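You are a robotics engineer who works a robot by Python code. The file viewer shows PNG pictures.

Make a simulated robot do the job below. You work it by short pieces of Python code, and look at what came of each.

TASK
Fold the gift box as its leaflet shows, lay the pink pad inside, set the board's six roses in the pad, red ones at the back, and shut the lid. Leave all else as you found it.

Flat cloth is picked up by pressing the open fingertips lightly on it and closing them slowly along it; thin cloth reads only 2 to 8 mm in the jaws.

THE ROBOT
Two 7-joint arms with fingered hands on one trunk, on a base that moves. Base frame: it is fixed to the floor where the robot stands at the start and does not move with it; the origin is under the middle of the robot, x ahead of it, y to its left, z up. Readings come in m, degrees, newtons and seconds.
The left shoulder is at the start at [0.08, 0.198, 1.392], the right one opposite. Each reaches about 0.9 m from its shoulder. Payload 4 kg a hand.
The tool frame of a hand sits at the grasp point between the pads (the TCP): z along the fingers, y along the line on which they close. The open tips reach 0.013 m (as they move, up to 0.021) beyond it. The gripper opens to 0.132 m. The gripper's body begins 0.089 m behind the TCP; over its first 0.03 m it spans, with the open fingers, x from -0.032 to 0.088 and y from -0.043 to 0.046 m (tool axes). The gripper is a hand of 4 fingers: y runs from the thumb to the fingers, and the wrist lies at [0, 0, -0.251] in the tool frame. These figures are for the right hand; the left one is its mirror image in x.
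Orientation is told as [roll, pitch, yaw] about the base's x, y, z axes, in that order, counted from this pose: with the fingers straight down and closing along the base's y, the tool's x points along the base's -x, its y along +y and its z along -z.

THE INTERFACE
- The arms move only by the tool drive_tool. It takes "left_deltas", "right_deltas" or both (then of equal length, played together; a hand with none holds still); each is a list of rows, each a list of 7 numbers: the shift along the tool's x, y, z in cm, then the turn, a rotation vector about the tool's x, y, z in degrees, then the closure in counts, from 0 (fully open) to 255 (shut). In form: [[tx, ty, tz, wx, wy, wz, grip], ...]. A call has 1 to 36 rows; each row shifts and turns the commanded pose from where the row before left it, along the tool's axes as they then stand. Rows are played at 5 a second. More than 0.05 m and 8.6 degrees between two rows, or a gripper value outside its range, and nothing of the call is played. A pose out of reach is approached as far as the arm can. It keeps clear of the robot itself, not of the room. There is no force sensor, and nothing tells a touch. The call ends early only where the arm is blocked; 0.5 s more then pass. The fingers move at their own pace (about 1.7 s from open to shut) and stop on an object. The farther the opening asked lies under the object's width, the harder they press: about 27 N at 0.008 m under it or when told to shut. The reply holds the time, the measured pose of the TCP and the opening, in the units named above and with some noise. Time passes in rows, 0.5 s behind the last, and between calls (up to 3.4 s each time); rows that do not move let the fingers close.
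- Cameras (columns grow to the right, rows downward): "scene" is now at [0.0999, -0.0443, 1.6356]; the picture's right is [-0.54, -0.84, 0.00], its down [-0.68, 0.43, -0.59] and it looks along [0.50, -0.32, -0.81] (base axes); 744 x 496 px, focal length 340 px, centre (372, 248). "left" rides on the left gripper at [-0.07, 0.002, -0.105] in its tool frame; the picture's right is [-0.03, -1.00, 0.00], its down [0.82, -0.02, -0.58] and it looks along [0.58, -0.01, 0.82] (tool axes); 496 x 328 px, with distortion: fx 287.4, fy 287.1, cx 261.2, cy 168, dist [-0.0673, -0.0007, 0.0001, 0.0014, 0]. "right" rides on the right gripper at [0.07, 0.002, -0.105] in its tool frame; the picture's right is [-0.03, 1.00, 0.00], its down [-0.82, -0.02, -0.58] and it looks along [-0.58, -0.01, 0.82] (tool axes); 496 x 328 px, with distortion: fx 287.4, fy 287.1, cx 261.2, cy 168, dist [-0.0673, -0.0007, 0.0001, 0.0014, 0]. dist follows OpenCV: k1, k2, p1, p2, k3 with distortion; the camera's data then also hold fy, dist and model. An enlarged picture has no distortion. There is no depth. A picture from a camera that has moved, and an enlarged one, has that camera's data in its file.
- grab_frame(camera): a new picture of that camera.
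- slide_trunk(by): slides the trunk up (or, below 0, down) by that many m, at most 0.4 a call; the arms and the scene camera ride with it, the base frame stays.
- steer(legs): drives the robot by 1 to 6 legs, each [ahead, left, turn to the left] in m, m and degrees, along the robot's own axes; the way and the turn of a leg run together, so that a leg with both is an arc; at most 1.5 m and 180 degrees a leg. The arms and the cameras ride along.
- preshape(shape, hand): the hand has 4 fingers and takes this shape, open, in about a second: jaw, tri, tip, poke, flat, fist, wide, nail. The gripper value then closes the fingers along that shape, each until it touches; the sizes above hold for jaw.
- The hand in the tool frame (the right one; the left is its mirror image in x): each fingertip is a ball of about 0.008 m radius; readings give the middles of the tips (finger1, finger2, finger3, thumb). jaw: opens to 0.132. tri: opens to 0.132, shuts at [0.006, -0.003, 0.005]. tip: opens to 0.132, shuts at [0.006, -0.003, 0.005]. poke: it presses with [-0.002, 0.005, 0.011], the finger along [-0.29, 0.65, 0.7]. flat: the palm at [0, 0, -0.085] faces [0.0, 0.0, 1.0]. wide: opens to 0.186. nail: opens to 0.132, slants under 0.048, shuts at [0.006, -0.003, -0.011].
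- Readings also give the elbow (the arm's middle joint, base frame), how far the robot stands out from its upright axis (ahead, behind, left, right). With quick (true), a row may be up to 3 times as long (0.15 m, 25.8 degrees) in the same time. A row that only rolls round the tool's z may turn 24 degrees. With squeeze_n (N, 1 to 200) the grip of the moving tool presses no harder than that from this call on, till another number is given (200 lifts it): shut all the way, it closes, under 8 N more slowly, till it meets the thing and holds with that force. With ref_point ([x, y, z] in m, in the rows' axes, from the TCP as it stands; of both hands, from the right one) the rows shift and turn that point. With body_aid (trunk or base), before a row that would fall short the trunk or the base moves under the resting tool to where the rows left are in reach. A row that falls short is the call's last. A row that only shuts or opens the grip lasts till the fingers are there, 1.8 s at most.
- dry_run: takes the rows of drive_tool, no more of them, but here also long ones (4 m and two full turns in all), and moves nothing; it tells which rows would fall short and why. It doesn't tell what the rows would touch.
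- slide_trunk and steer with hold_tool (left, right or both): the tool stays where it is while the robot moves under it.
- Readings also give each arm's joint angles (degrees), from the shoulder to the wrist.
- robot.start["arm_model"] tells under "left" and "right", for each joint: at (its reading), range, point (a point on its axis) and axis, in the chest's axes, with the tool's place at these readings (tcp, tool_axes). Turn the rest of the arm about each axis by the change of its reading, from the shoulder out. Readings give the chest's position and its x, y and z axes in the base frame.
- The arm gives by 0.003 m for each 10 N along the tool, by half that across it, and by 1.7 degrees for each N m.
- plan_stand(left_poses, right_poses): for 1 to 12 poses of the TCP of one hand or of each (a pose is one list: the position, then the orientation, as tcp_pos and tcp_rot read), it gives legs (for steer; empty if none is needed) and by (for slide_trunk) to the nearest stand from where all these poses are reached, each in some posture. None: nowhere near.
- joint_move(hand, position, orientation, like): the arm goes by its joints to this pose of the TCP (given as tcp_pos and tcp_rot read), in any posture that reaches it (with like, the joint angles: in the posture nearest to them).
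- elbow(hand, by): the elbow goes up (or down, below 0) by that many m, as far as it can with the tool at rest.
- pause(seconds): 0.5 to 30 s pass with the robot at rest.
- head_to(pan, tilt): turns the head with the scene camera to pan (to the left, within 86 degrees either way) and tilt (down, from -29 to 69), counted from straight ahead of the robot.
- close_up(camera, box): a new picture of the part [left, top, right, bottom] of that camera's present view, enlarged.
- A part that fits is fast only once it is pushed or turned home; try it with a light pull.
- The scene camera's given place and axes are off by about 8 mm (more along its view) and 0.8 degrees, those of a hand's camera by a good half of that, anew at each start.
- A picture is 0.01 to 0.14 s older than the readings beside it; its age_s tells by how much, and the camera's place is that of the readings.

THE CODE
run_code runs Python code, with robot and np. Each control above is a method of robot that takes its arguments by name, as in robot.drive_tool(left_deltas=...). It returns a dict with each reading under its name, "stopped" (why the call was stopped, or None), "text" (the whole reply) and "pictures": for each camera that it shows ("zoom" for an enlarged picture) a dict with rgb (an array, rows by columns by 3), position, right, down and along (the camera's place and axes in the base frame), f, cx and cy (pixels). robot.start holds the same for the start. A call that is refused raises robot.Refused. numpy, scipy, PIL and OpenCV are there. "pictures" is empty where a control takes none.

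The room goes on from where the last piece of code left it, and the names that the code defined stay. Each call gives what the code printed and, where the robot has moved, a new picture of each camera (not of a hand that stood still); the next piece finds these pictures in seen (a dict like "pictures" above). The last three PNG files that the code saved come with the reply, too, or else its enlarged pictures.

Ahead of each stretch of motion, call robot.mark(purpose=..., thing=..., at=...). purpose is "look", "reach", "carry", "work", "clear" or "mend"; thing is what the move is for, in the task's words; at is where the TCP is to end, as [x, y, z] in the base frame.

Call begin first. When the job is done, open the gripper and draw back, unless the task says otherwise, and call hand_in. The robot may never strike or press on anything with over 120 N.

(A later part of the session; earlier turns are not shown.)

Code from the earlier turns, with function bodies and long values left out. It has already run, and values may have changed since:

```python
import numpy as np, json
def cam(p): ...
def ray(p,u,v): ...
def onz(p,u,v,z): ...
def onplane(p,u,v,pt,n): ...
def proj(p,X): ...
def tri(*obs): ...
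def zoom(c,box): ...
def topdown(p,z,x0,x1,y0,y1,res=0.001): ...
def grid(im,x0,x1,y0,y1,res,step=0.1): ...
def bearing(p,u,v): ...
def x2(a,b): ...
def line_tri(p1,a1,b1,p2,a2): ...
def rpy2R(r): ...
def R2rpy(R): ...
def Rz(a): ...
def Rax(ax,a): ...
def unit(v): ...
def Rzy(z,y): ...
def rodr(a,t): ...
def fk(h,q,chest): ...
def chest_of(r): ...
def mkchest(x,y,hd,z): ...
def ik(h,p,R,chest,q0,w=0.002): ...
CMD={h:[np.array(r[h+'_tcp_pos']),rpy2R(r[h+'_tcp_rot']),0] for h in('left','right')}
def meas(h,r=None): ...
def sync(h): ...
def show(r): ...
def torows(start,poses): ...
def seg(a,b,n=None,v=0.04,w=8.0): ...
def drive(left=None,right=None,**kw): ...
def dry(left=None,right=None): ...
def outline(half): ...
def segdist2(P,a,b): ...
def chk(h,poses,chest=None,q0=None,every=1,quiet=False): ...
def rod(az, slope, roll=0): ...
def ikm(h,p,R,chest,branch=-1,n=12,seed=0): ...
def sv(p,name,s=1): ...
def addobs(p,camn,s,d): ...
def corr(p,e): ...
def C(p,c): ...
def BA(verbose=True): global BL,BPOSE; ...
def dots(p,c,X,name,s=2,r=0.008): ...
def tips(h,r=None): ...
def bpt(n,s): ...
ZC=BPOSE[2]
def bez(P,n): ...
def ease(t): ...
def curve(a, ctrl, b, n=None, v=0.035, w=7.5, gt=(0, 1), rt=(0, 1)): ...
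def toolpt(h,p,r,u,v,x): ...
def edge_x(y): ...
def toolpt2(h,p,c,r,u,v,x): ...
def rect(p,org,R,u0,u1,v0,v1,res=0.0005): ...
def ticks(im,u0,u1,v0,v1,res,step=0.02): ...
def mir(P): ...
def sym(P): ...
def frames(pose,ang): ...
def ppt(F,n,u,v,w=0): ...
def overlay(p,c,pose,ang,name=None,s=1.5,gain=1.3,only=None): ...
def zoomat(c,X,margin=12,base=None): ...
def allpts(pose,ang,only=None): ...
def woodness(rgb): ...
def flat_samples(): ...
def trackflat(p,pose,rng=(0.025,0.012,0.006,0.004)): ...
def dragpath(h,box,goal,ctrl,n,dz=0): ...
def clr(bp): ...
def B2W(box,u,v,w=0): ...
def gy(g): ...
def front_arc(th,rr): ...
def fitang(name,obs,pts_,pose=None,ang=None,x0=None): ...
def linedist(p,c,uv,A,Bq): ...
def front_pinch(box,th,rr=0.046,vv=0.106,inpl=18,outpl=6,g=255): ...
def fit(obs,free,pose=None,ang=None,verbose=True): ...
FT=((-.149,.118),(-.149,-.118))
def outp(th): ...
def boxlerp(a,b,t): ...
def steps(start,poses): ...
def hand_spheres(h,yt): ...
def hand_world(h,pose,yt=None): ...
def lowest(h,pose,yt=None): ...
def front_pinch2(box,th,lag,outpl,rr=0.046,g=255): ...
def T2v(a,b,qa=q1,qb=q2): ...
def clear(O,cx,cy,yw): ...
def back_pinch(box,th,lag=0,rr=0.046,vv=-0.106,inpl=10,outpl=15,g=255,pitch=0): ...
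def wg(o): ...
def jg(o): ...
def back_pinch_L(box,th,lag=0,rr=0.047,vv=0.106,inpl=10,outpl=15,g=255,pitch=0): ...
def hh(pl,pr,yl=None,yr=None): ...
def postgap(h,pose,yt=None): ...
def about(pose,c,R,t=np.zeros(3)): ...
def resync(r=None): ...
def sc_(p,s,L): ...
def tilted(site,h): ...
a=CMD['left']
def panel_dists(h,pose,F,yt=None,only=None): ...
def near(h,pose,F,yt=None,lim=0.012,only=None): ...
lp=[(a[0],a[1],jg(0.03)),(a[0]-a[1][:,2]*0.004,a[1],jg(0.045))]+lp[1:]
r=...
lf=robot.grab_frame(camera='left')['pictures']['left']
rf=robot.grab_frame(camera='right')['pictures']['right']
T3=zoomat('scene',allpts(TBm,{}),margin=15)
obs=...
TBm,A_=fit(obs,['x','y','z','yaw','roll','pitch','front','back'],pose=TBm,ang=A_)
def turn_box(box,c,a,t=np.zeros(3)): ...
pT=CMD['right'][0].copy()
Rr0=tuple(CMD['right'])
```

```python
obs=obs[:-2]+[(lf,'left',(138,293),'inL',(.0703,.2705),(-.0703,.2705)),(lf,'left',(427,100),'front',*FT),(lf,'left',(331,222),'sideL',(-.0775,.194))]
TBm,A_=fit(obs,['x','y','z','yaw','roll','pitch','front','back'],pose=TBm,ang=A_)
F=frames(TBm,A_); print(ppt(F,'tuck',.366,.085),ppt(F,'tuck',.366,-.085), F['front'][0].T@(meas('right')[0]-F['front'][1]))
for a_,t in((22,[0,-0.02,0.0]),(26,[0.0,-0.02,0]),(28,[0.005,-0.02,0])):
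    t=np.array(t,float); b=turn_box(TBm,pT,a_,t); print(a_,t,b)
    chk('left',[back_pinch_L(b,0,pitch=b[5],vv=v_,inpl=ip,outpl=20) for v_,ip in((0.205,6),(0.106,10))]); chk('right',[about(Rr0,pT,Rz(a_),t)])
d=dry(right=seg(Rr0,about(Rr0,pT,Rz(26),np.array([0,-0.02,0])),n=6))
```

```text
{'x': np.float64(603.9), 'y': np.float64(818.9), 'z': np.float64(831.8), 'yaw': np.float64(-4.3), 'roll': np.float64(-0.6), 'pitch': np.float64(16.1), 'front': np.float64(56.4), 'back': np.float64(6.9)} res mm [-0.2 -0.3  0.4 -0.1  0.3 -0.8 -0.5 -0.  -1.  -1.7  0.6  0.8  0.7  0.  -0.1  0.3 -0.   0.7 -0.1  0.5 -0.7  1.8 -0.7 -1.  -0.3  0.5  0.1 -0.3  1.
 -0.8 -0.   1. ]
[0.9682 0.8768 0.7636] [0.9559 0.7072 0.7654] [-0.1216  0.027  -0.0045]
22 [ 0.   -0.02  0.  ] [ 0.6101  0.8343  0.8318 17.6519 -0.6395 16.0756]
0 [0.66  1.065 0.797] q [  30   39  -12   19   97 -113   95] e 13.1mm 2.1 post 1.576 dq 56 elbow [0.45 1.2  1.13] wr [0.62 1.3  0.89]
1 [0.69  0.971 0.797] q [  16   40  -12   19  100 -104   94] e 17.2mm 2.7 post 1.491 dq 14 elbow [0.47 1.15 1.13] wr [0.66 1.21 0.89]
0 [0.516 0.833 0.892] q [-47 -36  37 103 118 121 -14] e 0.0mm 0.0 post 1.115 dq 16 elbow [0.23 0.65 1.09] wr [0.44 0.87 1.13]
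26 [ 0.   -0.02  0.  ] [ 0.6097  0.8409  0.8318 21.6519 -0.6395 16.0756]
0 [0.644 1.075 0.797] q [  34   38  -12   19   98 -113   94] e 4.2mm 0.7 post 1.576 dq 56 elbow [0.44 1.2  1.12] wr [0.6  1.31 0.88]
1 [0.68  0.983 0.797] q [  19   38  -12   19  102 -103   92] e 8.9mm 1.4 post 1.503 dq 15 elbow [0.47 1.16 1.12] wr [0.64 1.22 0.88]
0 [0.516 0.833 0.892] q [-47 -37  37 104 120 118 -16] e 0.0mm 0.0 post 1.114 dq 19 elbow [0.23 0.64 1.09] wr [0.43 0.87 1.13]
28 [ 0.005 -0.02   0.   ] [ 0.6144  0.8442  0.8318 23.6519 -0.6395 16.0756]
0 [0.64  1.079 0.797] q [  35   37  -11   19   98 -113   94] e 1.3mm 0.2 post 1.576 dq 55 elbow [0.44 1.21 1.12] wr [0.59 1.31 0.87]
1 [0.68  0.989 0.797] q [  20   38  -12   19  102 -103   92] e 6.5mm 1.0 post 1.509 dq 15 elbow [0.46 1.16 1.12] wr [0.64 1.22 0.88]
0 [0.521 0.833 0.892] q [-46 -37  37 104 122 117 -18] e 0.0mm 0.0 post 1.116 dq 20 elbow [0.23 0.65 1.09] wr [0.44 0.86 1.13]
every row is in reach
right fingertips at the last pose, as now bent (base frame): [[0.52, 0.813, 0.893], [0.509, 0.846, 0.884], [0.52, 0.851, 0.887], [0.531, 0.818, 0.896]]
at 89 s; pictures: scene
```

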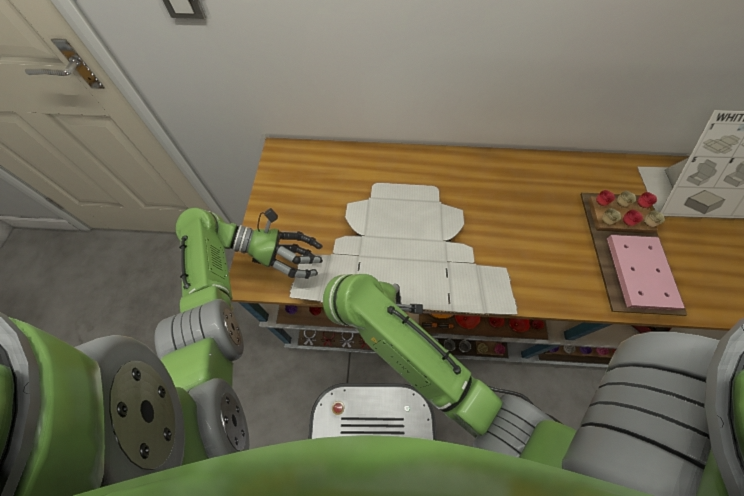

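```python
def moved_box(box,ang,a,t):
    # box held at the right pinch: turn by a, shift by t, far end stays on the table
    b=turn_box(box,pT,a,t); cr=frames(b,ang)['base']; c=cr[0]@np.array([-.076,0,0])+cr[1]
    b[5]+=np.degrees(t[2]/0.43); b[:3]=c-frames(np.r_[0,0,0,b[3:]],ang)['base'][0]@np.array([-.076,0,0]); return b
vB=Rz(TBm[3])[:,1]; tt=np.array([0.005,-0.02,0.025]); NR=6
rp=[about(Rr0,pT,Rz(27*k/NR)@Rax(vB,9*k/NR),tt*ease(k/NR)) for k in range(1,NR+1)]
TB2=moved_box(TBm,A_,27,tt); print(TB2)
sync('left'); a=CMD['left']
def bpL(box,ang,**k): return back_pinch_L(box,ang.get('back',0),pitch=box[5],**k)
pre=bpL(TB2,A_,vv=0.208,inpl=8,outpl=19,g=jg(0.04))
lp=curve(a,[a[0]+[0,0.04,0.02],pre[0]+[0.005,0.01,0.05]],pre,n=10)
steps(a,lp); chk('left',lp+[bpL(TB2,A_,inpl=10,outpl=19)],every=3); chk('right',rp,every=5)
for i,p in enumerate(lp):
    k=min(1,(i+1)/NR); print(np.round(p[0],3),near('left',p,frames(moved_box(TBm,A_,27*k,tt*ease(k)),A_),lim=0.02),lowest('left',p)[0],hh(p,rp[min(i,NR-1)],None,0.006))
```

```text
[ 0.6133  0.842   0.8525 22.6519 -0.6395 19.4068]
max step cm 1.5 deg 7.6
0 [0.633 1.039 0.903] q [  25    0   44   28  111 -140   65] e 0.0mm 0.0 post 1.552 dq 6 elbow [0.4  1.15 1.13] wr [0.65 1.27 1.  ]
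3 [0.638 1.071 0.89 ] q [  31    8   39   18  110 -137   78] e 0.0mm 0.0 post 1.576 dq 4 elbow [0.41 1.18 1.13] wr [0.64 1.31 0.97]
6 [0.642 1.082 0.847] q [  33   21   20   13  104 -126   83] e 0.0mm 0.0 post 1.576 dq 7 elbow [0.43 1.2  1.13] wr [0.62 1.32 0.92]
9 [0.641 1.079 0.816] q [  34   27   10   10  100 -116   93] e 0.0mm 0.0 post 1.576 dq 4 elbow [0.44 1.2  1.13] wr [0.6  1.32 0.89]
10 [0.681 0.985 0.816] q [  20   27    7   12  103 -105   92] e 0.0mm 0.0 post 1.508 dq 15 elbow [0.46 1.16 1.12] wr [0.64 1.22 0.89]
0 [0.516 0.85  0.895] q [-49 -29  41  94 108 136  -6] e 0.0mm 0.0 post 1.124 dq 4 elbow [0.26 0.68 1.09] wr [0.46 0.91 1.13]
5 [0.521 0.833 0.917] q [-43 -36  49  95 112 136 -35] e 0.0mm 0.0 post 1.122 dq 6 elbow [0.25 0.68 1.1 ] wr [0.47 0.88 1.16]
[0.633 1.039 0.903] {} 0.1013 0.1459
[0.634 1.05  0.905] {} 0.1013 0.1593
[0.636 1.062 0.901] {} 0.0964 0.1735
[0.638 1.071 0.89 ] {} 0.0854 0.1869
[0.64  1.077 0.877] {} 0.0716 0.1982
[0.642 1.081 0.862] {} 0.0571 0.207
[0.642 1.082 0.847] {'earBL': (17, (-18, 26, 4))} 0.0435 0.2128
[0.642 1.082 0.835] {'earBL': (15, (-18, 26, 4))} 0.032 0.2175
[0.642 1.08  0.824] {'earBL': (19, (-18, 26, 4))} 0.02 0.2213
[0.641 1.079 0.816] {'earBL': (17, (18, -26, 4))} 0.0114 0.2242
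at 89 s; pictures: none, as the robot has not moved
```

```python
robot.mark(purpose='reach',thing='gift box back wall',at=bpL(TB2,A_)[0].tolist())
r=drive(left=lp,right=rp)
lf=robot.grab_frame(camera='left')['pictures']['left']; rf=robot.grab_frame(camera='right')['pictures']['right']
T3=zoomat('scene',allpts(TB2,A_),margin=15); overlay(T3,'scene',TB2,A_,'a.png',gain=1); overlay(lf,'left',TB2,A_,'b.png',2,1.0);
```

```text
t 91.8 stopped: None base [0.1889, 0.8895, 0.3] chest z 1.3855
  left [0.642  1.0786 0.8171] [-72.7, 12.2, 14.4] open 0.042 | err mm [ 0.6 -0.5  0.9] deg 0.2 q [34.6, 20.7, 16.6, 12.1, 101.6, -118.6, 97.0]
  right [0.5217 0.8313 0.9177] [-6.2, 14.3, 111.4] open 0.0032 | err mm [ 1.  -1.3  1.1] deg 0.3 q [-42.8, -36.9, 49.9, 95.9, 111.6, 137.2, -36.2]
at 92 s; pictures: scene, right, left, a.png, b.png
```

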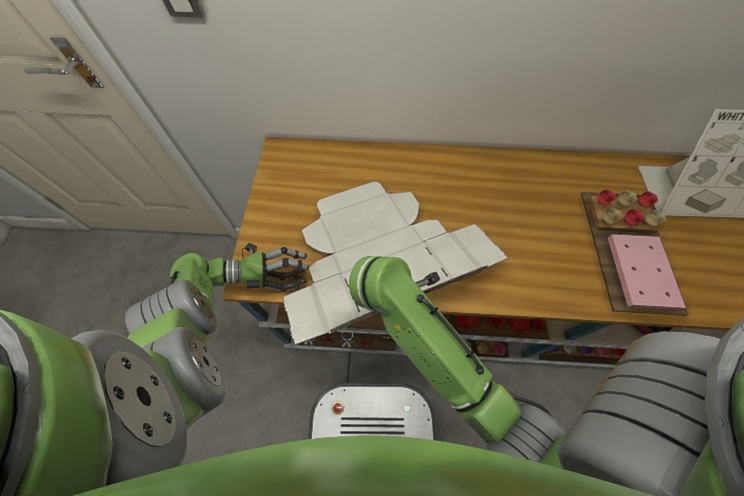

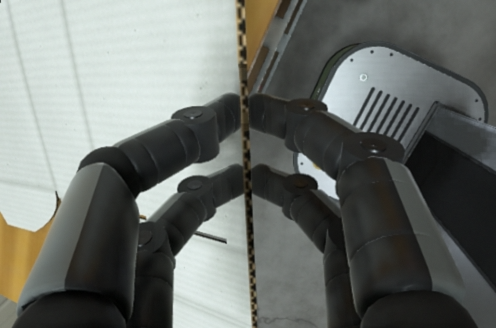

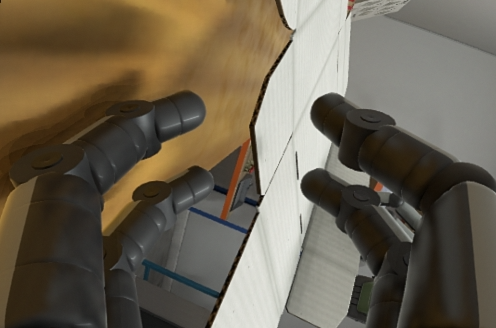

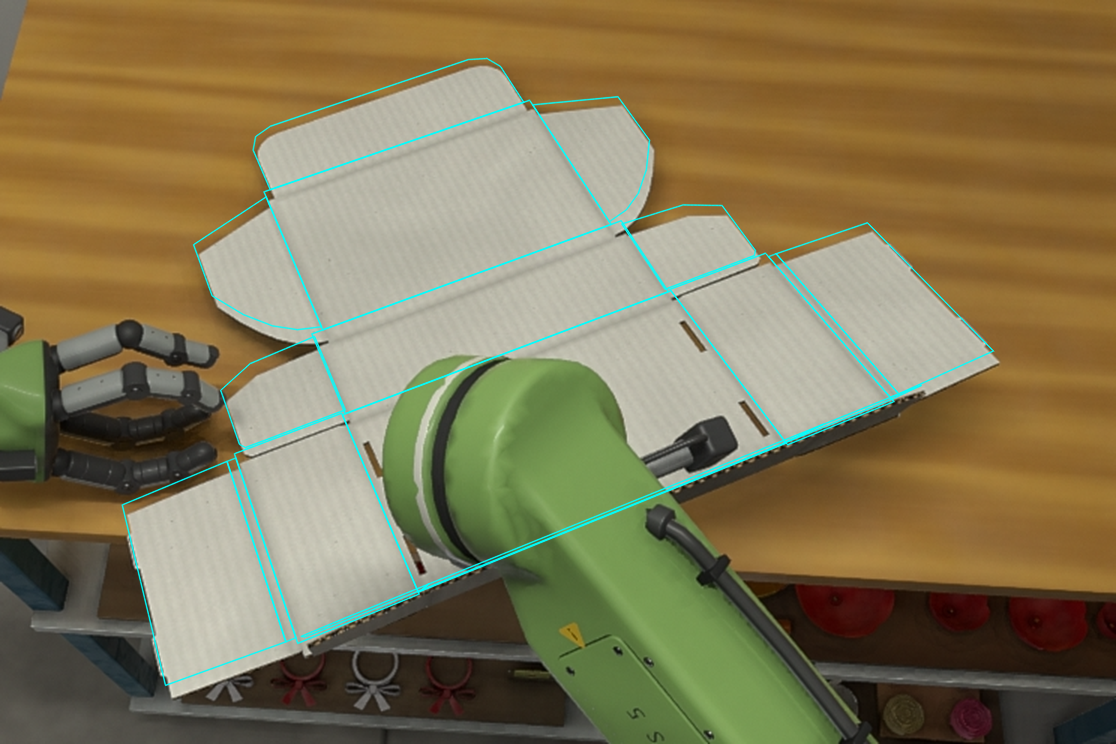

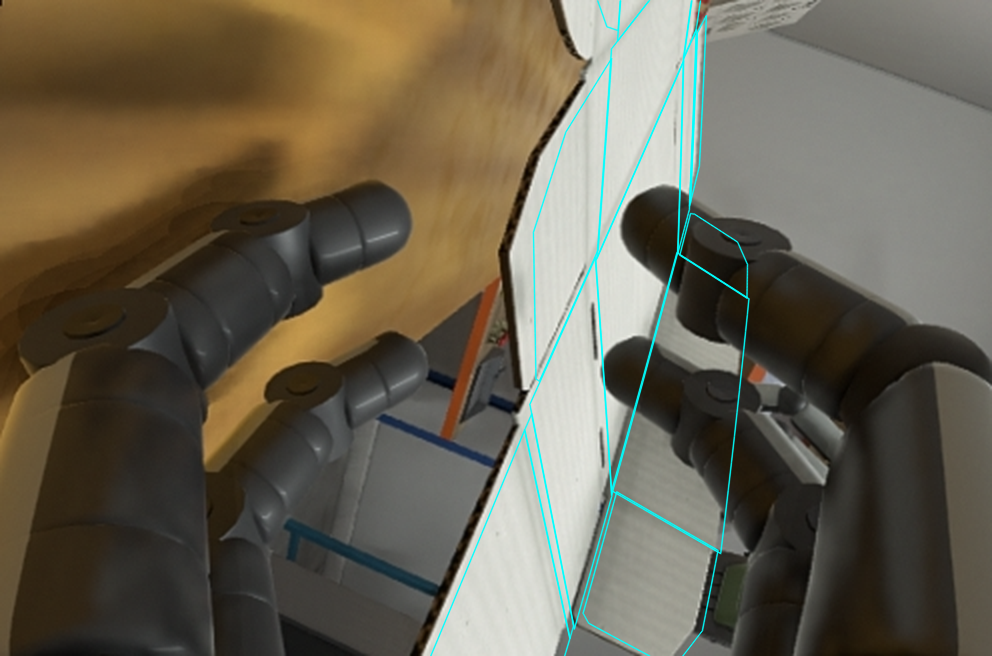

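```python
obs=sc_(T3,1.5,[((172,696),'inL',(-.0703,.2705)),((127,515),'inL',(.0703,.2705)),((226,403),'earBL',(.131,.189)),((199,256),'wingL',(.2695,.173)),((621,106),'wingR',(.2695,-.173)),((726,217),'earBR',(.131,-.189)),((872,233),'inR',(.0703,-.2705)),((999,362),'inR',(-.0703,-.2705)),((693,336),'base',(.0405,-.114)),((753,418),'base',(-.0405,-.114)),((400,88),'tuck',(.366,.08),(.366,-.08)),((750,465),'front',*FT)])
obs+=[(rf,'right',(241,15),'front',*FT),(rf,'right',(250,220),'front',*FT),(lf,'left',(297,165),'base',(.0405,.114)),(lf,'left',(301,225),'base',(-.0405,.114)),(lf,'left',(252,126),'earBL',(.131,.189)),(lf,'left',(293,36),'back',(.150,.114))]
TB2,A_=fit(obs,['x','y','z','yaw','roll','pitch','front','back','lid'],pose=TB2,ang=A_)
F=frames(TB2,A_)
def pinch_on(F,n,uv,Rflat,g=255): return (ppt(F,n,*uv,-0.001),F[n][0]@Rflat,g)
RBf=rod(-100,19,-90); tgt=pinch_on(F,'back',(0.076+0.047,0.107),RBf,jg(0.04))
lp=seg(CMD['left'],tgt,n=4)
for p in lp: print(np.round(p[0],3),near('left',p,F),lowest('left',p)[0])
chk('left',lp[-1:])
```

```text
{'x': np.float64(607.4), 'y': np.float64(838.7), 'z': np.float64(850.6), 'yaw': np.float64(22.8), 'roll': np.float64(-0.5), 'pitch': np.float64(19.3), 'front': np.float64(59.2), 'back': np.float64(3.4), 'lid': np.float64(5.5)} res mm [-0.8  0.9 -0.2  0.7  0.2  0.4 -0.4 -1.5  0.6 -0.1 -0.   0.8 -0.1 -0.4 -0.2 -0.1 -0.4  0.1  0.4  0.2 -0.9  0.9 -0.4 -0.5  0.9 -0.3 -0.3 -0.6 -0.5
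 -0.3 -2.1  0. ]
[0.649 1.055 0.815] {'earBL': (11, (18, 26, 4))} 0.0095
[0.657 1.031 0.813] {'earBL': (10, (-18, 29, -3))} 0.0076
[0.665 1.007 0.812] {'earBL': (10, (18, 43, -47))} 0.0057
[0.673 0.982 0.811] {'earBL': (-1, (18, 36, -75))} 0.0038
0 [0.673 0.982 0.811] q [  20   29    3   14  105 -106   95] e 0.0mm 0.0 post 1.504 dq 15 elbow [0.46 1.16 1.11] wr [0.64 1.22 0.88]
at 92 s; pictures: none, as the robot has not moved
```

```python
r=drive(left=lp); r=drive(left=[(lp[-1][0],lp[-1][1],255)]); print(r['left_fingertips'])
locR=F['front'][0].T@(CMD['right'][0]-F['front'][1]); print(locR)
def bp_pose(box,th,lag,outpl,inpl=10,g=255):
    return (ppt(frames(box,{'back':th}),'back',0.123,0.107,-0.001),frames(box,{'back':th+lag})['back'][0]@rod(-90-inpl,outpl,-90),g)
END=np.array([0.603,0.836,ZC,22.8,0,0]); lp=[];rp=[]; Rr0=tuple(CMD['right']); vB=Rz(22.8)[:,1]
for k in range(1,7):
    s_=k/6; bx=TB2*(1-s_)+END*s_; th=3.4+(38-3.4)*s_
    lp.append(bp_pose(bx,th,9*min(1,2*s_),19)); Fk=frames(bx,{'front':59+5*s_}); rp.append((Fk['front'][0]@locR+Fk['front'][1],Rax(vB,-6*s_)@Rr0[1],255))
steps(CMD['left'],lp); steps(Rr0,rp)
chk('left',lp); chk('right',rp,every=2); print([lowest('left',p,0.006)[0] for p in lp])
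```

```text
t 93.9 stopped: None base [0.1889, 0.8895, 0.3] chest z 1.3856
  left [0.6765 0.9827 0.8133] [-74.2, 15.2, 12.5] open 0.0414 | err mm [3.3 0.3 2.6] deg 0.4 q [19.7, 27.2, 6.7, 12.2, 104.6, -106.3, 94.4]
  right [0.5219 0.8311 0.9176] [-6.4, 14.3, 111.5] open 0.0032 | err mm [ 1.2 -1.5  1. ] deg 0.4 q [-42.9, -36.9, 49.9, 95.9, 111.6, 137.3, -36.1]
t 96.2 stopped: None base [0.1889, 0.8895, 0.3] chest z 1.3855
  left [0.676  0.9823 0.8132] [-74.3, 15.3, 12.4] open 0.0 | err mm [ 2.8 -0.1  2.5] deg 0.3 q [19.7, 27.2, 6.7, 12.2, 104.7, -106.3, 94.3]
  right [0.5219 0.8311 0.9175] [-6.3, 14.2, 111.6] open 0.0032 | err mm [ 1.2 -1.5  0.9] deg 0.5 q [-42.8, -36.9, 49.9, 95.9, 111.7, 137.3, -36.1]
[[-0.0176, 0.008, 0.0044], [0.018, 0.0081, 0.0054], [0.0178, -0.0052, 0.004], [-0.0189, -0.0054, 0.0038]]
[-0.1192  0.0276 -0.0026]
max step cm 0.6 deg 12.0
max step cm 2.0 deg 1.0
0 [0.675 0.983 0.807] q [  20   14   16   23  103 -104   89] e 0.0mm 0.0 post 1.505 dq 13 elbow [0.42 1.14 1.1 ] wr [0.63 1.22 0.88]
1 [0.676 0.983 0.804] q [ 19   7  19  31 102 -99  80] e 0.0mm 0.0 post 1.505 dq 9 elbow [0.39 1.13 1.08] wr [0.61 1.21 0.89]
2 [0.675 0.983 0.801] q [ 19   1  21  38 100 -95  69] e 0.0mm 0.0 post 1.505 dq 11 elbow [0.36 1.12 1.07] wr [0.59 1.2  0.89]
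3 [0.673 0.982 0.798] q [ 19  -2  20  43 100 -91  60] e 0.0mm 0.0 post 1.503 dq 10 elbow [0.34 1.11 1.07] wr [0.58 1.2  0.89]
4 [0.67  0.98  0.794] q [ 19  -5  20  46 100 -87  49] e 0.0mm 0.0 post 1.501 dq 10 elbow [0.33 1.11 1.06] wr [0.56 1.19 0.88]
5 [0.666 0.978 0.79 ] q [ 18  -7  18  49 102 -83  38] e 0.0mm 0.0 post 1.499 dq 11 elbow [0.31 1.1  1.06] wr [0.55 1.18 0.88]
0 [0.517 0.831 0.897] q [-43 -36  45  97 116 131 -30] e 0.0mm 0.0 post 1.121 dq 6 elbow [0.24 0.67 1.09] wr [0.46 0.88 1.14]
2 [0.511 0.828 0.858] q [-44 -35  37  98 123 119 -20] e 0.0mm 0.0 post 1.121 dq 6 elbow [0.23 0.65 1.08] wr [0.45 0.87 1.1 ]
4 [0.506 0.825 0.819] q [-46 -34  31  96 128 108 -10] e 0.0mm 0.0 post 1.121 dq 6 elbow [0.22 0.64 1.08] wr [0.44 0.87 1.06]
5 [0.503 0.824 0.799] q [-46 -33  28  95 130 102  -5] e 0.0mm 0.0 post 1.121 dq 6 elbow [0.22 0.64 1.07] wr [0.43 0.86 1.04]
[np.float64(0.0131), np.float64(0.0108), np.float64(0.0069), np.float64(0.0036), np.float64(0.0005), np.float64(-0.0027)]
at 96 s; pictures: scene, left
```

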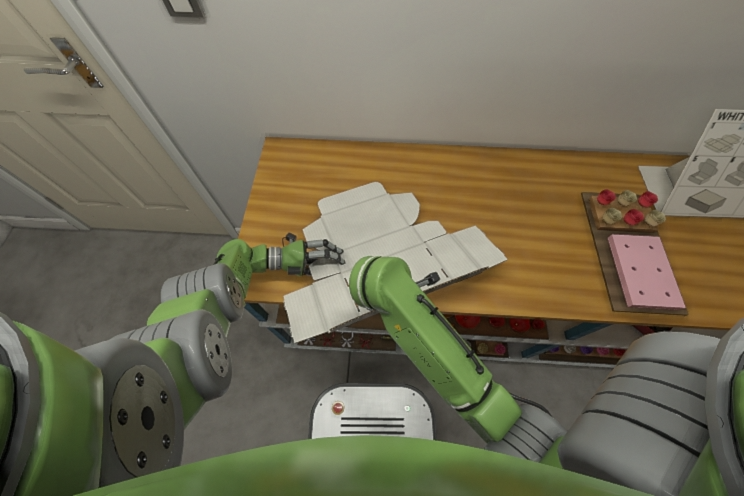

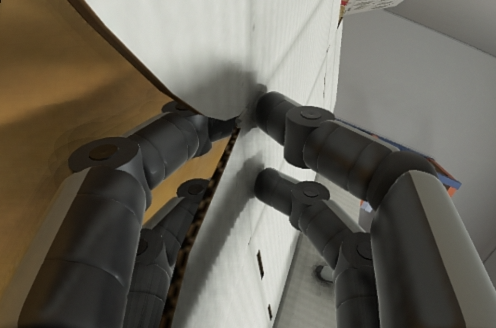

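```python
lp=[];rp=[]; N_=11
for k in range(1,N_+1):
    s_=k/N_; bx=TB2*(1-s_)+END*s_; th=3.4+(55-3.4)*s_
    lp.append(bp_pose(bx,th,9*min(1,1.2*s_),19-6*s_)); Fk=frames(bx,{'front':59+5*s_}); rp.append((Fk['front'][0]@locR+Fk['front'][1],Rax(vB,-6*s_)@Rr0[1],255))
steps(CMD['left'],lp); print([lowest('left',p,0.006)[0] for p in lp])
robot.mark(purpose='work',thing='gift box back wall',at=lp[-1][0].tolist())
r=drive(left=lp,right=rp); print(r['left_fingertips'])
if not r['stopped']:
    r=show(robot.slide_trunk(by=-0.11,hold_tool='both')); print([l for l in r['text'].split('\n') if 'reach' in l])
ANG={'front':64,'back':55}
T3=zoomat('scene',allpts(END,ANG),margin=15); overlay(T3,'scene',END,ANG,'a.png',gain=1);
```

```text
max step cm 0.5 deg 7.4
[np.float64(0.0133), np.float64(0.0156), np.float64(0.0143), np.float64(0.0127), np.float64(0.0115), np.float64(0.0105), np.float64(0.0097), np.float64(0.009), np.float64(0.0085), np.float64(0.0078), np.float64(0.007)]
t 98.9 stopped: None base [0.1889, 0.8894, 0.3] chest z 1.3875
  left [0.6569 0.9727 0.8037] [-57.3, -61.9, 0.5] open 0.0009 | err mm [ 0.5 -1.8  4.3] deg 0.5 q [19.9, -5.9, 14.8, 49.0, 108.2, -87.9, 20.3]
  right [0.5037 0.8228 0.8031] [-13.1, 13.9, 109.5] open 0.0032 | err mm [ 0.3 -1.3  4.1] deg 0.6 q [-46.2, -32.9, 26.5, 96.6, 130.0, 102.2, -5.6]
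[[-0.0176, 0.008, 0.0044], [0.0174, 0.0052, 0.004], [0.0182, -0.008, 0.0049], [-0.0185, -0.0035, 0.003]]
t 103.9 stopped: None base [0.1889, 0.8895, 0.3] chest z 1.2947
  left [0.6568 0.9727 0.8036] [-57.5, -61.9, 0.9] open 0.0008 | err mm [ 0.4 -1.8  4.2] deg 0.4 q [19.9, -17.6, 20.3, 74.9, 105.0, -92.4, 42.2]
  right [0.5039 0.8222 0.8024] [-13.1, 13.7, 109.5] open 0.0032 | err mm [ 0.5 -1.9  3.4] deg 0.7 q [-46.1, -35.7, 32.3, 110.0, 118.1, 124.6, -22.6]
['right hand out of reach, approached as far as the arm can: row 1']
at 104 s; pictures: scene, right, left, a.png
```

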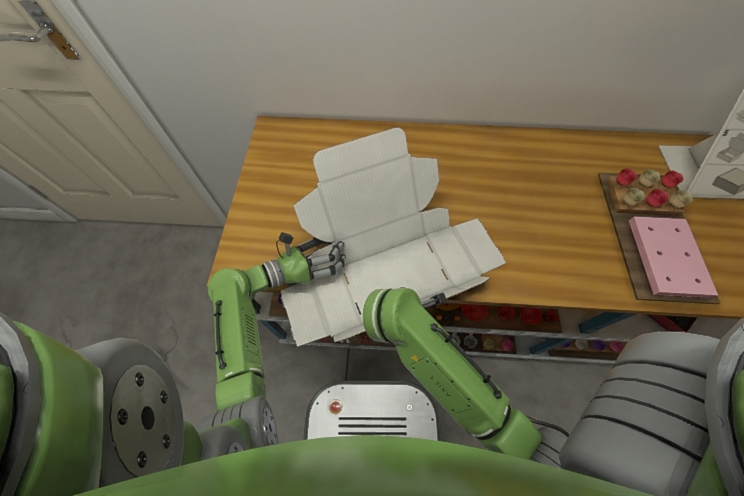

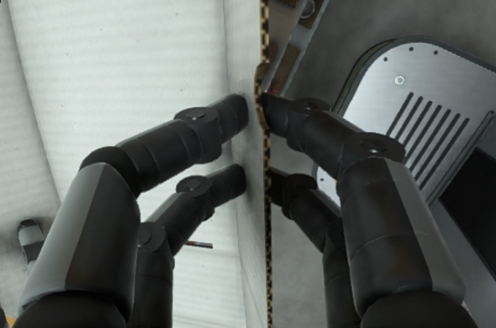

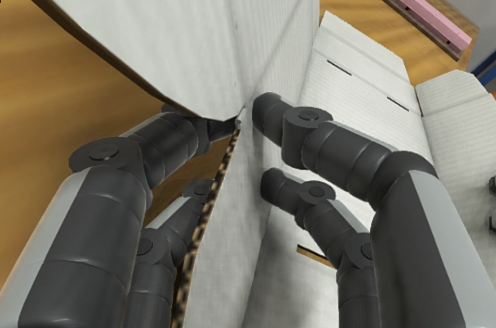

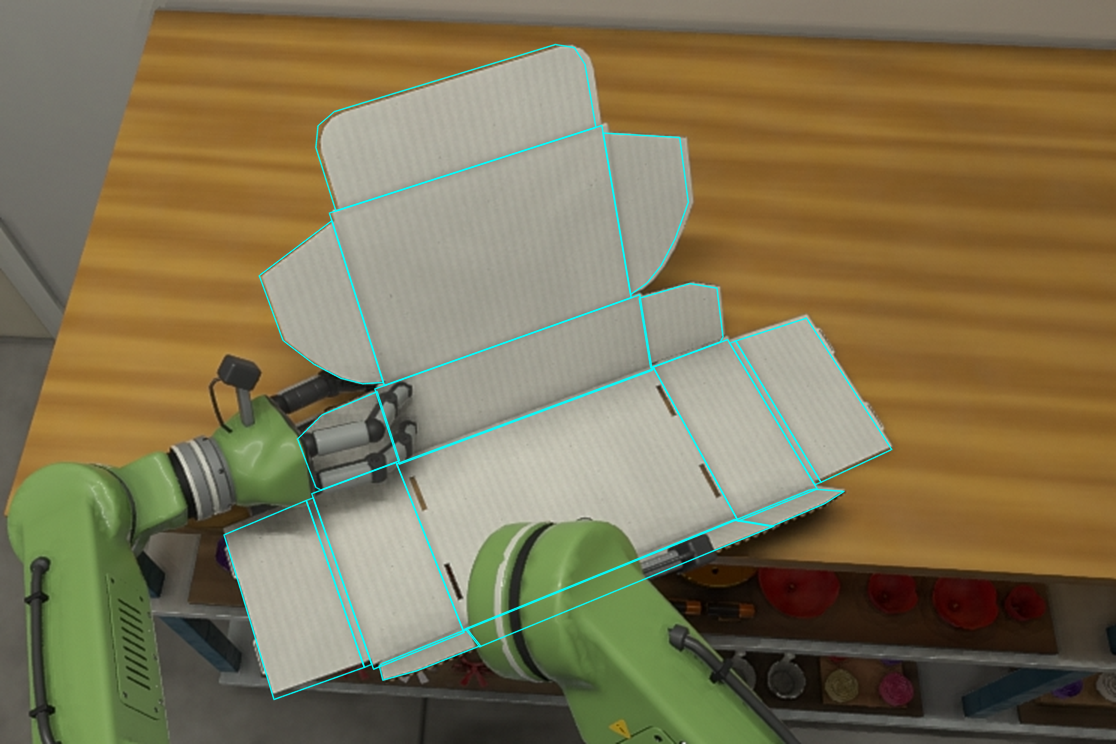

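```python
ps=robot.grab_frame(camera='scene')
print(ps['text'])
P0=ps['pictures']['scene']
sv(P0,'s0.png',2)
pl=robot.grab_frame(camera='left')['pictures']['left']
pr=robot.grab_frame(camera='right')['pictures']['right']
sv(pl,'l0.png',2); sv(pr,'r0.png',2)
```

```text
taken
at 104 s; pictures: s0.png, l0.png, r0.png
```

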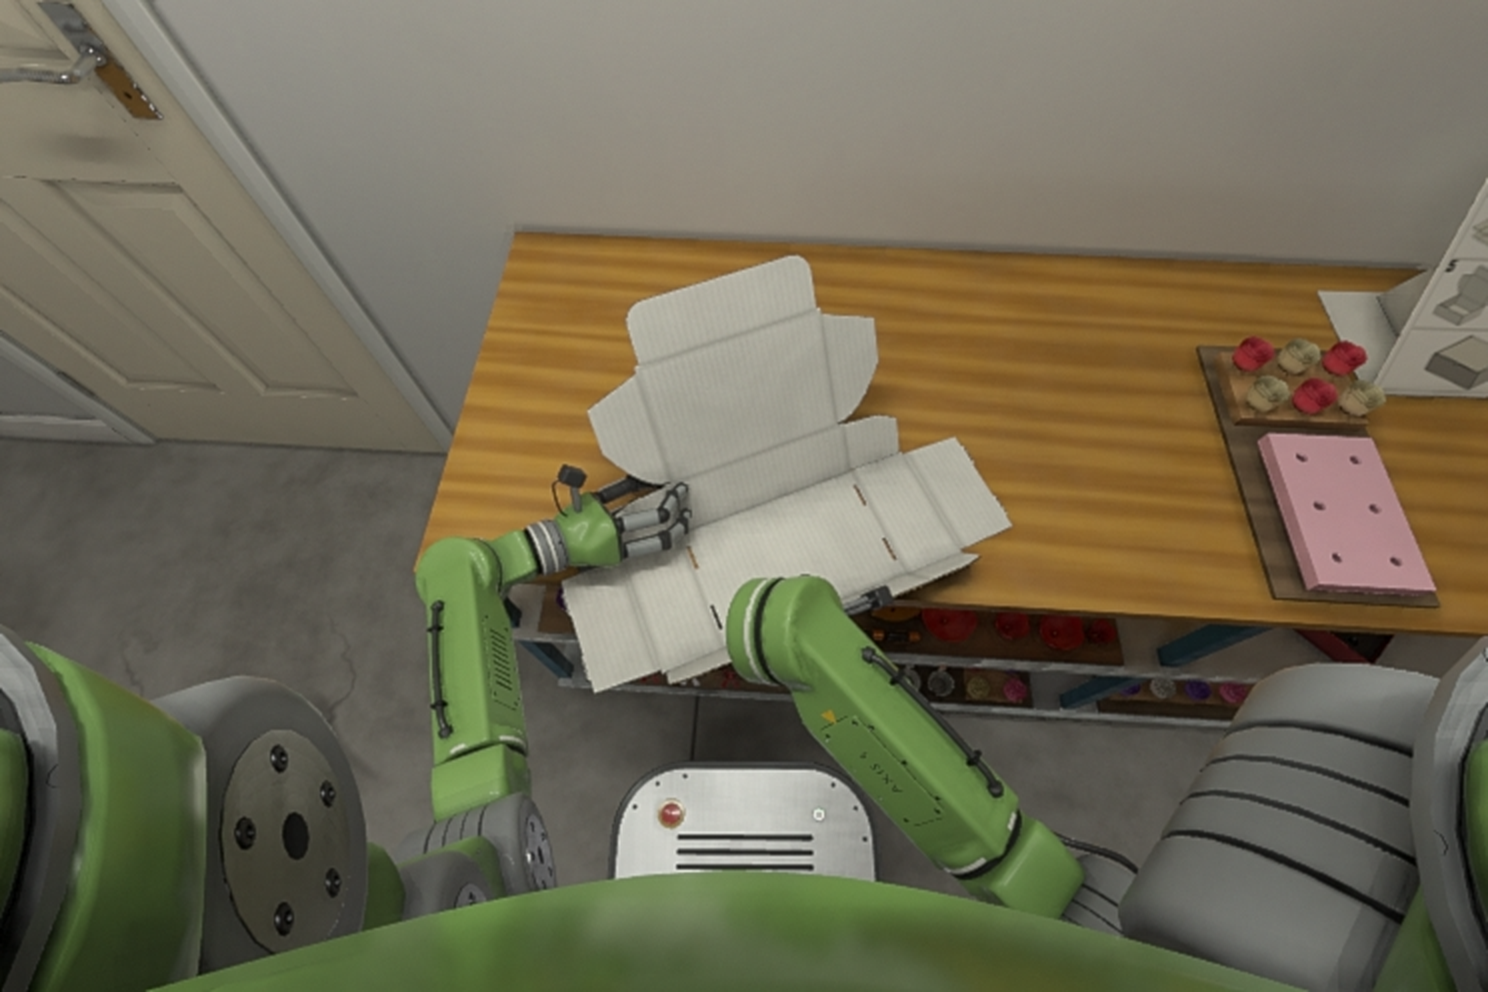

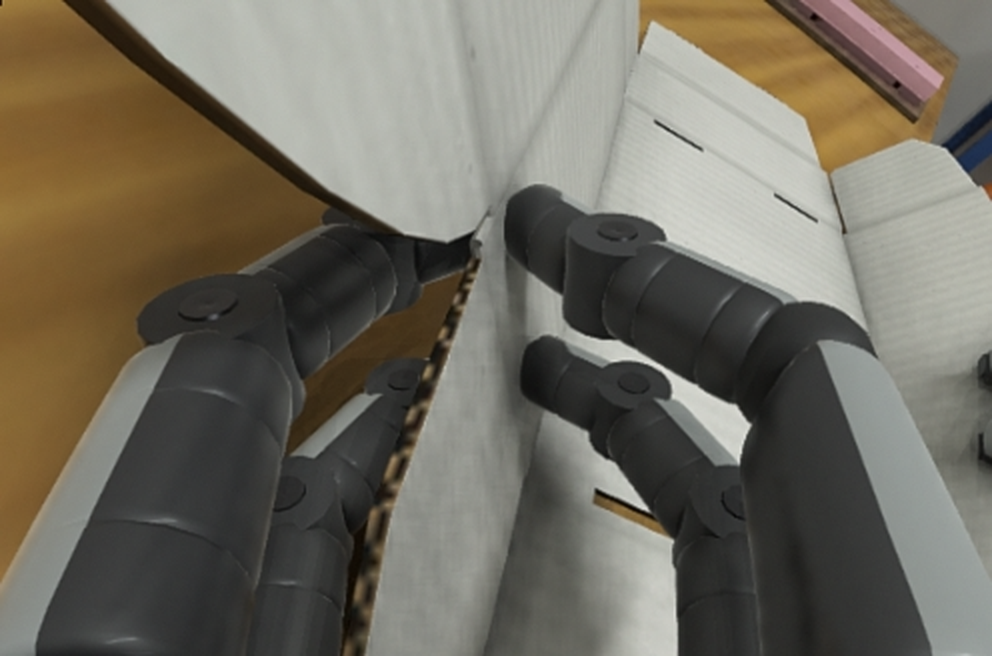

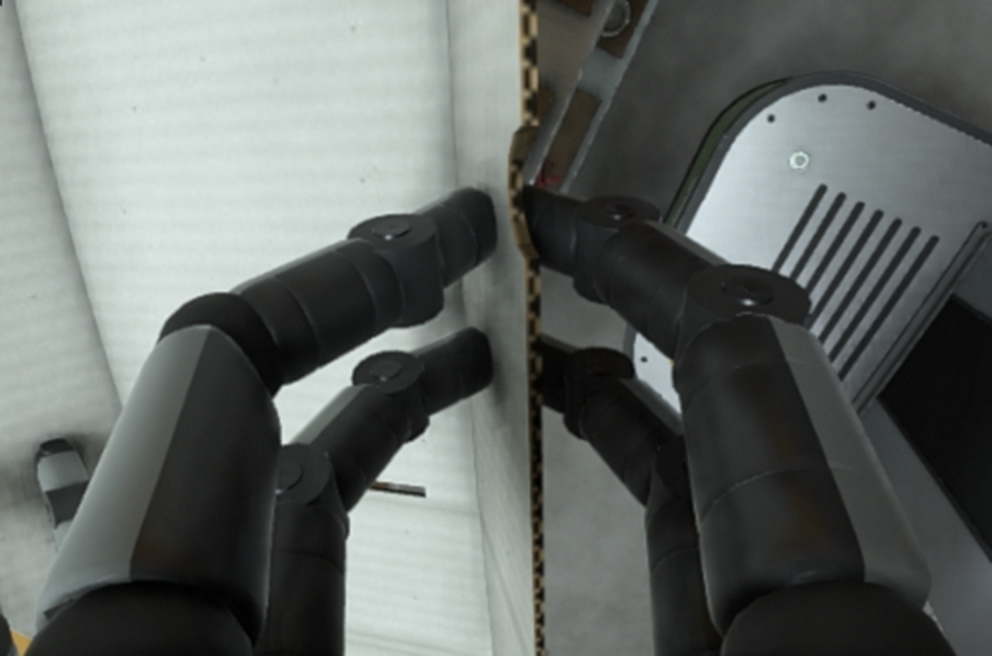

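```python
np.set_printoptions(precision=4,suppress=True,linewidth=200)
F0=frames(END,ANG)
Rb=Rz(END[3])
print('right CMD in box',Rb.T@(CMD['right'][0]-END[:3]),'\n',Rb.T@CMD['right'][1],CMD['right'][2])
print('left CMD in box',Rb.T@(CMD['left'][0]-END[:3]),'\n',Rb.T@CMD['left'][1],CMD['left'][2])
print('right in front panel',F0['front'][0].T@(CMD['right'][0]-F0['front'][1]),'\n',F0['front'][0].T@CMD['right'][1])
TG=np.array([0.598,0.82,ZC,-3,0,0])
def hold_on(F0,F1,n,pose):
    R=F1[n][0]@F0[n][0].T
    return (F1[n][1]+R@(pose[0]-F0[n][1]),R@pose[1],pose[2])
L=[];Rr=[];N=7
for k in range(1,N+1):
    s=ease(k/N); b=END+(TG-END)*s; F1=frames(b,{'front':64+14*s,'back':55})
    L.append(hold_on(F0,F1,'back',CMD['left'])); Rr.append(hold_on(F0,F1,'front',CMD['right']))
steps(CMD['left'],L); steps(CMD['right'],Rr)
o=chk('left',L); o=chk('right',Rr)
dry(L,Rr)
```

```text
right CMD in box [-0.0964  0.0276  0.0371] 
 [[-0.0531 -0.9774  0.2048]
 [-0.9677 -0.0002 -0.252 ]
 [ 0.2463 -0.2116 -0.9458]] 255
left CMD in box [0.103  0.107  0.0375] 
 [[-0.4317  0.8929  0.128 ]
 [ 0.1736  0.2215 -0.9596]
 [-0.8851 -0.392  -0.2507]] 255
right in front panel [-0.1192  0.0276 -0.0026] 
 [[-0.2447 -0.2383  0.9399]
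 [-0.9677 -0.0002 -0.252 ]
 [ 0.0602 -0.9712 -0.2305]]
max step cm 1.3 deg 4.6
max step cm 0.5 deg 5.2
0 [0.662 0.97  0.799] q [ 19 -14  19  71 106 -94  41] e 0.0mm 0.0 post 1.490 dq 3 elbow [0.28 1.09 0.97] wr [0.55 1.19 0.86]
1 [0.67  0.964 0.799] q [ 18 -10  19  68 107 -97  42] e 0.0mm 0.0 post 1.485 dq 4 elbow [0.3  1.1  0.97] wr [0.57 1.19 0.86]
2 [0.679 0.956 0.799] q [  16   -5   18   63  108 -100   42] e 0.0mm 0.0 post 1.479 dq 5 elbow [0.32 1.1  0.97] wr [0.6  1.18 0.86]
3 [0.688 0.946 0.799] q [  14    1   16   58  109 -104   42] e 0.0mm 0.0 post 1.472 dq 6 elbow [0.35 1.11 0.98] wr [0.62 1.18 0.86]
4 [0.696 0.937 0.799] q [  13    6   14   53  109 -107   41] e 0.0mm 0.0 post 1.464 dq 6 elbow [0.38 1.11 0.98] wr [0.65 1.18 0.86]
5 [0.702 0.928 0.799] q [  11   12   12   48  110 -109   40] e 0.0mm 0.0 post 1.457 dq 5 elbow [0.4  1.11 0.99] wr [0.67 1.17 0.86]
6 [0.706 0.921 0.799] q [  10   16   11   44  110 -110   39] e 0.0mm 0.0 post 1.452 dq 4 elbow [0.42 1.11 1.  ] wr [0.69 1.16 0.86]
0 [0.503 0.827 0.799] q [-46 -33  33 106 116 129 -23] e 0.0mm 0.0 post 1.120 dq 4 elbow [0.23 0.65 0.99] wr [0.44 0.87 1.04]
1 [0.504 0.832 0.8  ] q [-46 -32  36 103 113 134 -24] e 0.0mm 0.0 post 1.123 dq 6 elbow [0.24 0.66 0.99] wr [0.45 0.88 1.04]
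2 [0.505 0.837 0.801] q [-46 -29  38  98 109 140 -25] e 0.0mm 0.0 post 1.127 dq 6 elbow [0.25 0.68 0.99] wr [0.46 0.89 1.04]
3 [0.506 0.842 0.802] q [-44 -27  41  93 106 146 -26] e 0.0mm 0.0 post 1.131 dq 6 elbow [0.27 0.69 0.99] wr [0.48 0.9  1.04]
4 [0.509 0.846 0.802] q [-43 -26  43  88 104 151 -27] e 0.0mm 0.0 post 1.135 dq 5 elbow [0.28 0.7  0.99] wr [0.5  0.91 1.05]
5 [0.511 0.85  0.803] q [-42 -24  45  84 102 155 -28] e 0.0mm 0.0 post 1.139 dq 4 elbow [0.29 0.71 1.  ] wr [0.51 0.91 1.05]
6 [0.513 0.852 0.803] q [-41 -23  47  81 102 157 -28] e 0.0mm 0.0 post 1.142 dq 3 elbow [0.3  0.71 1.  ] wr [0.52 0.92 1.05]
every row is in reach
left fingertips at the last pose, as now bent (base frame): [[0.723, 0.914, 0.814], [0.705, 0.922, 0.783], [0.693, 0.919, 0.789], [0.712, 0.914, 0.82]]
right fingertips at the last pose, as now bent (base frame): [[0.508, 0.833, 0.806], [0.512, 0.868, 0.798], [0.525, 0.867, 0.798], [0.52, 0.832, 0.808]]
at 104 s; pictures: scene
```

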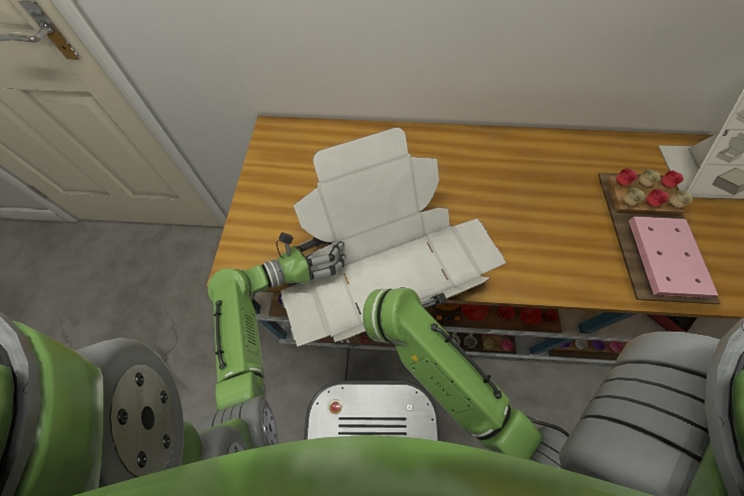

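```python
L=[];Rr=[];N=6
for k in range(1,N+1):
    s=ease(k/N); b=END+(TG-END)*s; F1=frames(b,{'front':64+4*s,'back':55})
    L.append(hold_on(F0,F1,'back',CMD['left'])); Rr.append(hold_on(F0,F1,'front',CMD['right']))
robot.mark(purpose='carry',thing='gift box',at=[float(x) for x in Rr[-1][0]])
r=drive(L,Rr)
BOX=TG.copy(); ANG={'front':68,'back':55}
P=robot.grab_frame(camera='scene')['pictures']['scene']
z=zoomat('scene',allpts(BOX,ANG),15)
overlay(z,'scene',BOX,ANG,'a.png',2)
```

```text
t 105.6 stopped: None base [0.1889, 0.8895, 0.3] chest z 1.2934
  left [0.7095 0.9207 0.8032] [-58.6, -61.3, -24.1] open 0.0008 | err mm [ 3.1 -0.8  3.8] deg 1.1 q [10.1, 14.6, 12.3, 44.5, 110.5, -111.3, 41.6]
  right [0.5082 0.8514 0.8028] [-9.0, 13.6, 84.7] open 0.0032 | err mm [ 2.3 -1.1  2.5] deg 1.0 q [-47.3, -25.9, 38.3, 95.4, 103.9, 147.1, -13.3]
at 106 s; pictures: scene, right, left, a.png
```

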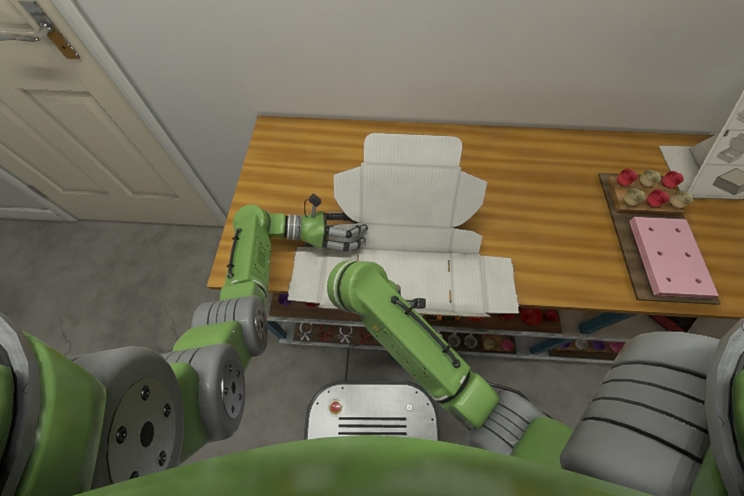

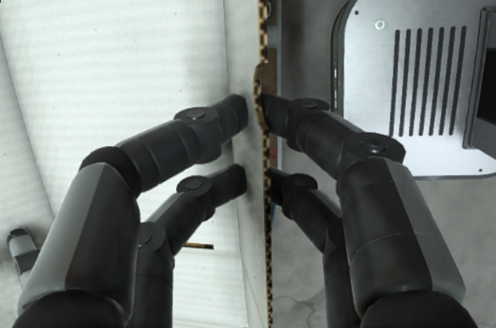

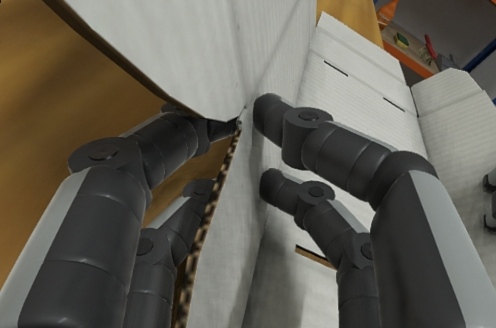

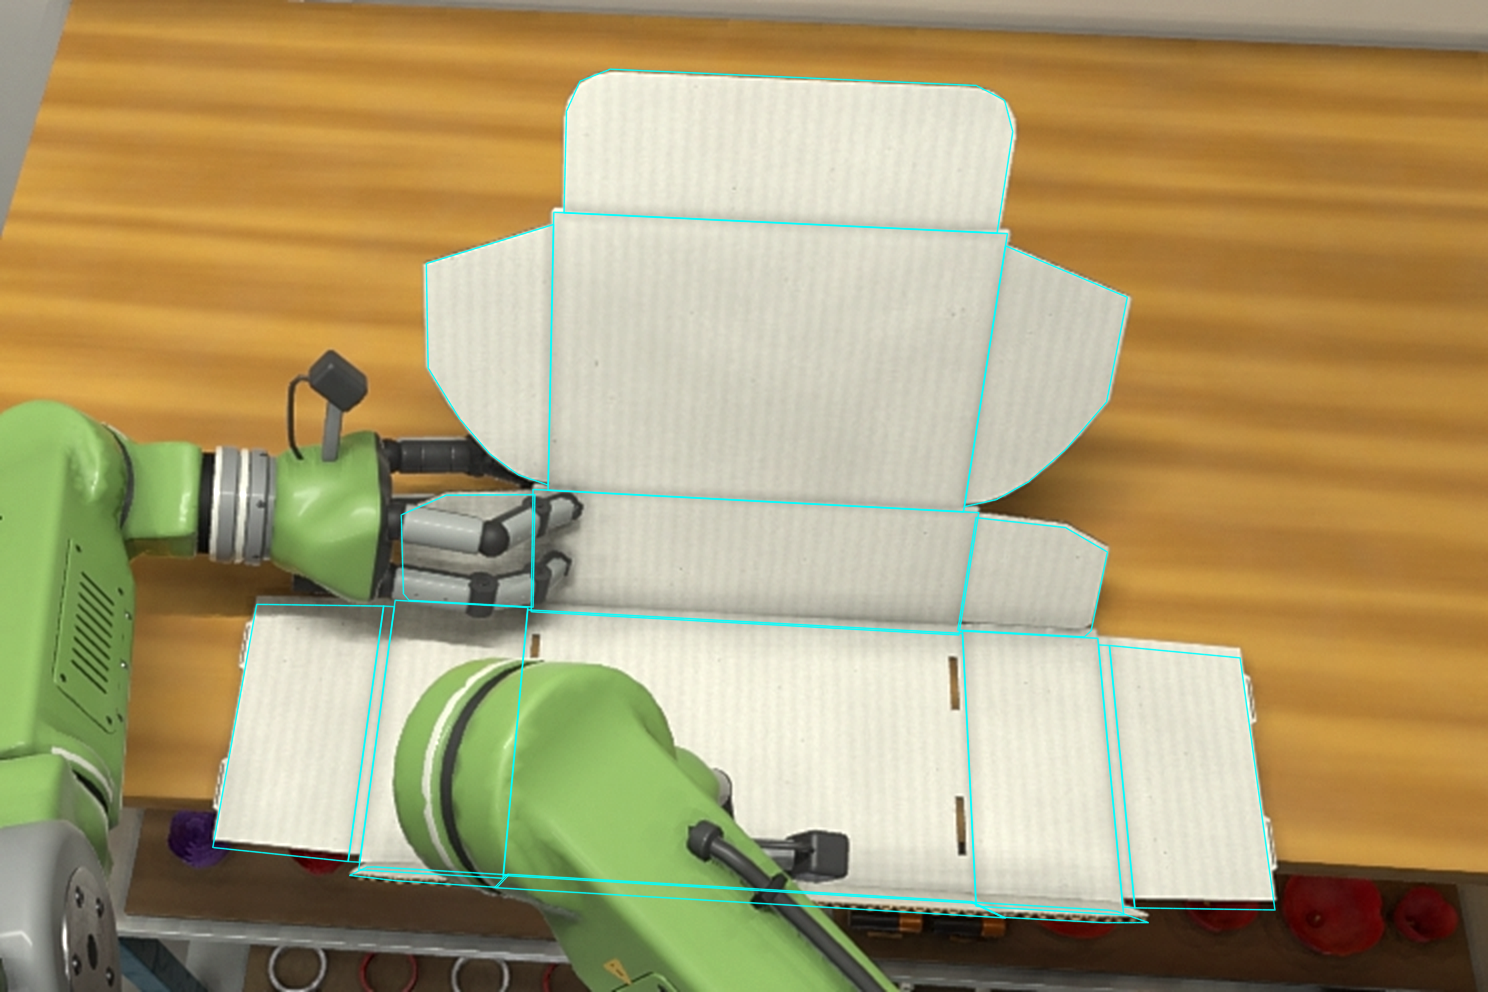

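```python
def push_front(box,th,r=0.052,v=0.035,op=0.045,tilt=10,side=0,gap=0.009):
    t=np.radians(th); d=np.array([-np.cos(t),0,np.sin(t)]); n=np.array([-np.sin(t),0,-np.cos(t)])
    tip=np.array([-0.076,v,-0.001])+r*d+gap*n
    R=Rax([1,0,0],-side)@Rzy([np.sin(np.radians(tilt)),0,-np.cos(np.radians(tilt))],[-1,0,0])
    p=tip-R@np.array([0,op/2+0.008,0.005]); Rb=Rz(box[3])
    return (np.array(box[:3])+Rb@p,Rb@R,wg(op))
path=[push_front(BOX,68,r=0.046,v=0.029,op=0.022,tilt=9,side=12),push_front(BOX,74,r=0.049,v=0.031,op=0.045,tilt=10,side=9),push_front(BOX,88,v=0.033,side=6),push_front(BOX,104,side=3),push_front(BOX,120),push_front(BOX,135)]
steps(CMD['right'],path)
full=path+[push_front(BOX,t) for t in (150,165,176)]
o=chk('right',full)
for th,p in zip([68,74,88,104,120,135,150,165,176],full):
    F=frames(BOX,{'front':th,'back':55})
    print(th,near('right',p,F,yt=0.008+0.093*(1-p[2]/255)),near('left',CMD['left'],F,only=['front','earFL'],lim=0.06),hh(CMD['left'],p,None,0.008+0.093*(1-p[2]/255)))
```

```text
max step cm 1.7 deg 3.4
0 [0.516 0.855 0.808] q [-45 -25  38  96 107 145 -15] e 0.0mm 0.0 post 1.135 dq 3 elbow [0.27 0.69 0.99] wr [0.48 0.91 1.05]
1 [0.531 0.856 0.816] q [-43 -25  37  99 111 142 -15] e 0.0mm 0.0 post 1.139 dq 4 elbow [0.27 0.69 0.98] wr [0.49 0.9  1.06]
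2 [0.542 0.857 0.823] q [-40 -24  37 100 114 140 -16] e 0.0mm 0.0 post 1.143 dq 4 elbow [0.27 0.7  0.98] wr [0.5  0.89 1.07]
3 [0.557 0.858 0.824] q [-36 -22  35 101 119 137 -16] e 0.0mm 0.0 post 1.149 dq 5 elbow [0.28 0.7  0.98] wr [0.51 0.87 1.07]
4 [0.571 0.856 0.821] q [-32 -21  33 101 125 133 -15] e 0.0mm 0.0 post 1.155 dq 6 elbow [0.28 0.7  0.98] wr [0.53 0.86 1.07]
5 [0.583 0.856 0.814] q [-31 -19  32  99 127 131 -15] e 0.0mm 0.0 post 1.158 dq 2 elbow [0.29 0.7  0.98] wr [0.54 0.86 1.06]
6 [0.594 0.855 0.805] q [-30 -17  30  97 129 128 -14] e 0.0mm 0.0 post 1.161 dq 3 elbow [0.29 0.71 0.98] wr [0.55 0.86 1.05]
7 [0.601 0.855 0.793] q [-29 -15  28  96 131 125 -13] e 0.0mm 0.0 post 1.164 dq 3 elbow [0.3  0.71 0.98] wr [0.56 0.86 1.04]
8 [0.604 0.855 0.784] q [-29 -14  27  95 132 123 -11] e 0.0mm 0.0 post 1.165 dq 3 elbow [0.3  0.71 0.97] wr [0.56 0.86 1.03]
68 {'front': (-2, (18, 22, -3))} {} 0.1229
74 {'front': (-2, (18, 33, -3))} {} 0.1104
88 {'front': (-1, (18, 30, 5))} {} 0.1044
104 {'front': (-1, (-18, 30, 5))} {} 0.0948
120 {'front': (0, (18, 30, 5))} {} 0.0848
135 {'front': (0, (18, 30, 5))} {} 0.0748
150 {'front': (0, (18, 30, 5))} {} 0.0659
165 {'front': (0, (18, 30, 5))} {} 0.0583
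176 {'base': (4, (-18, 30, 5)), 'front': (0, (18, 30, 5))} {} 0.055
at 106 s; pictures: none, as the robot has not moved
```

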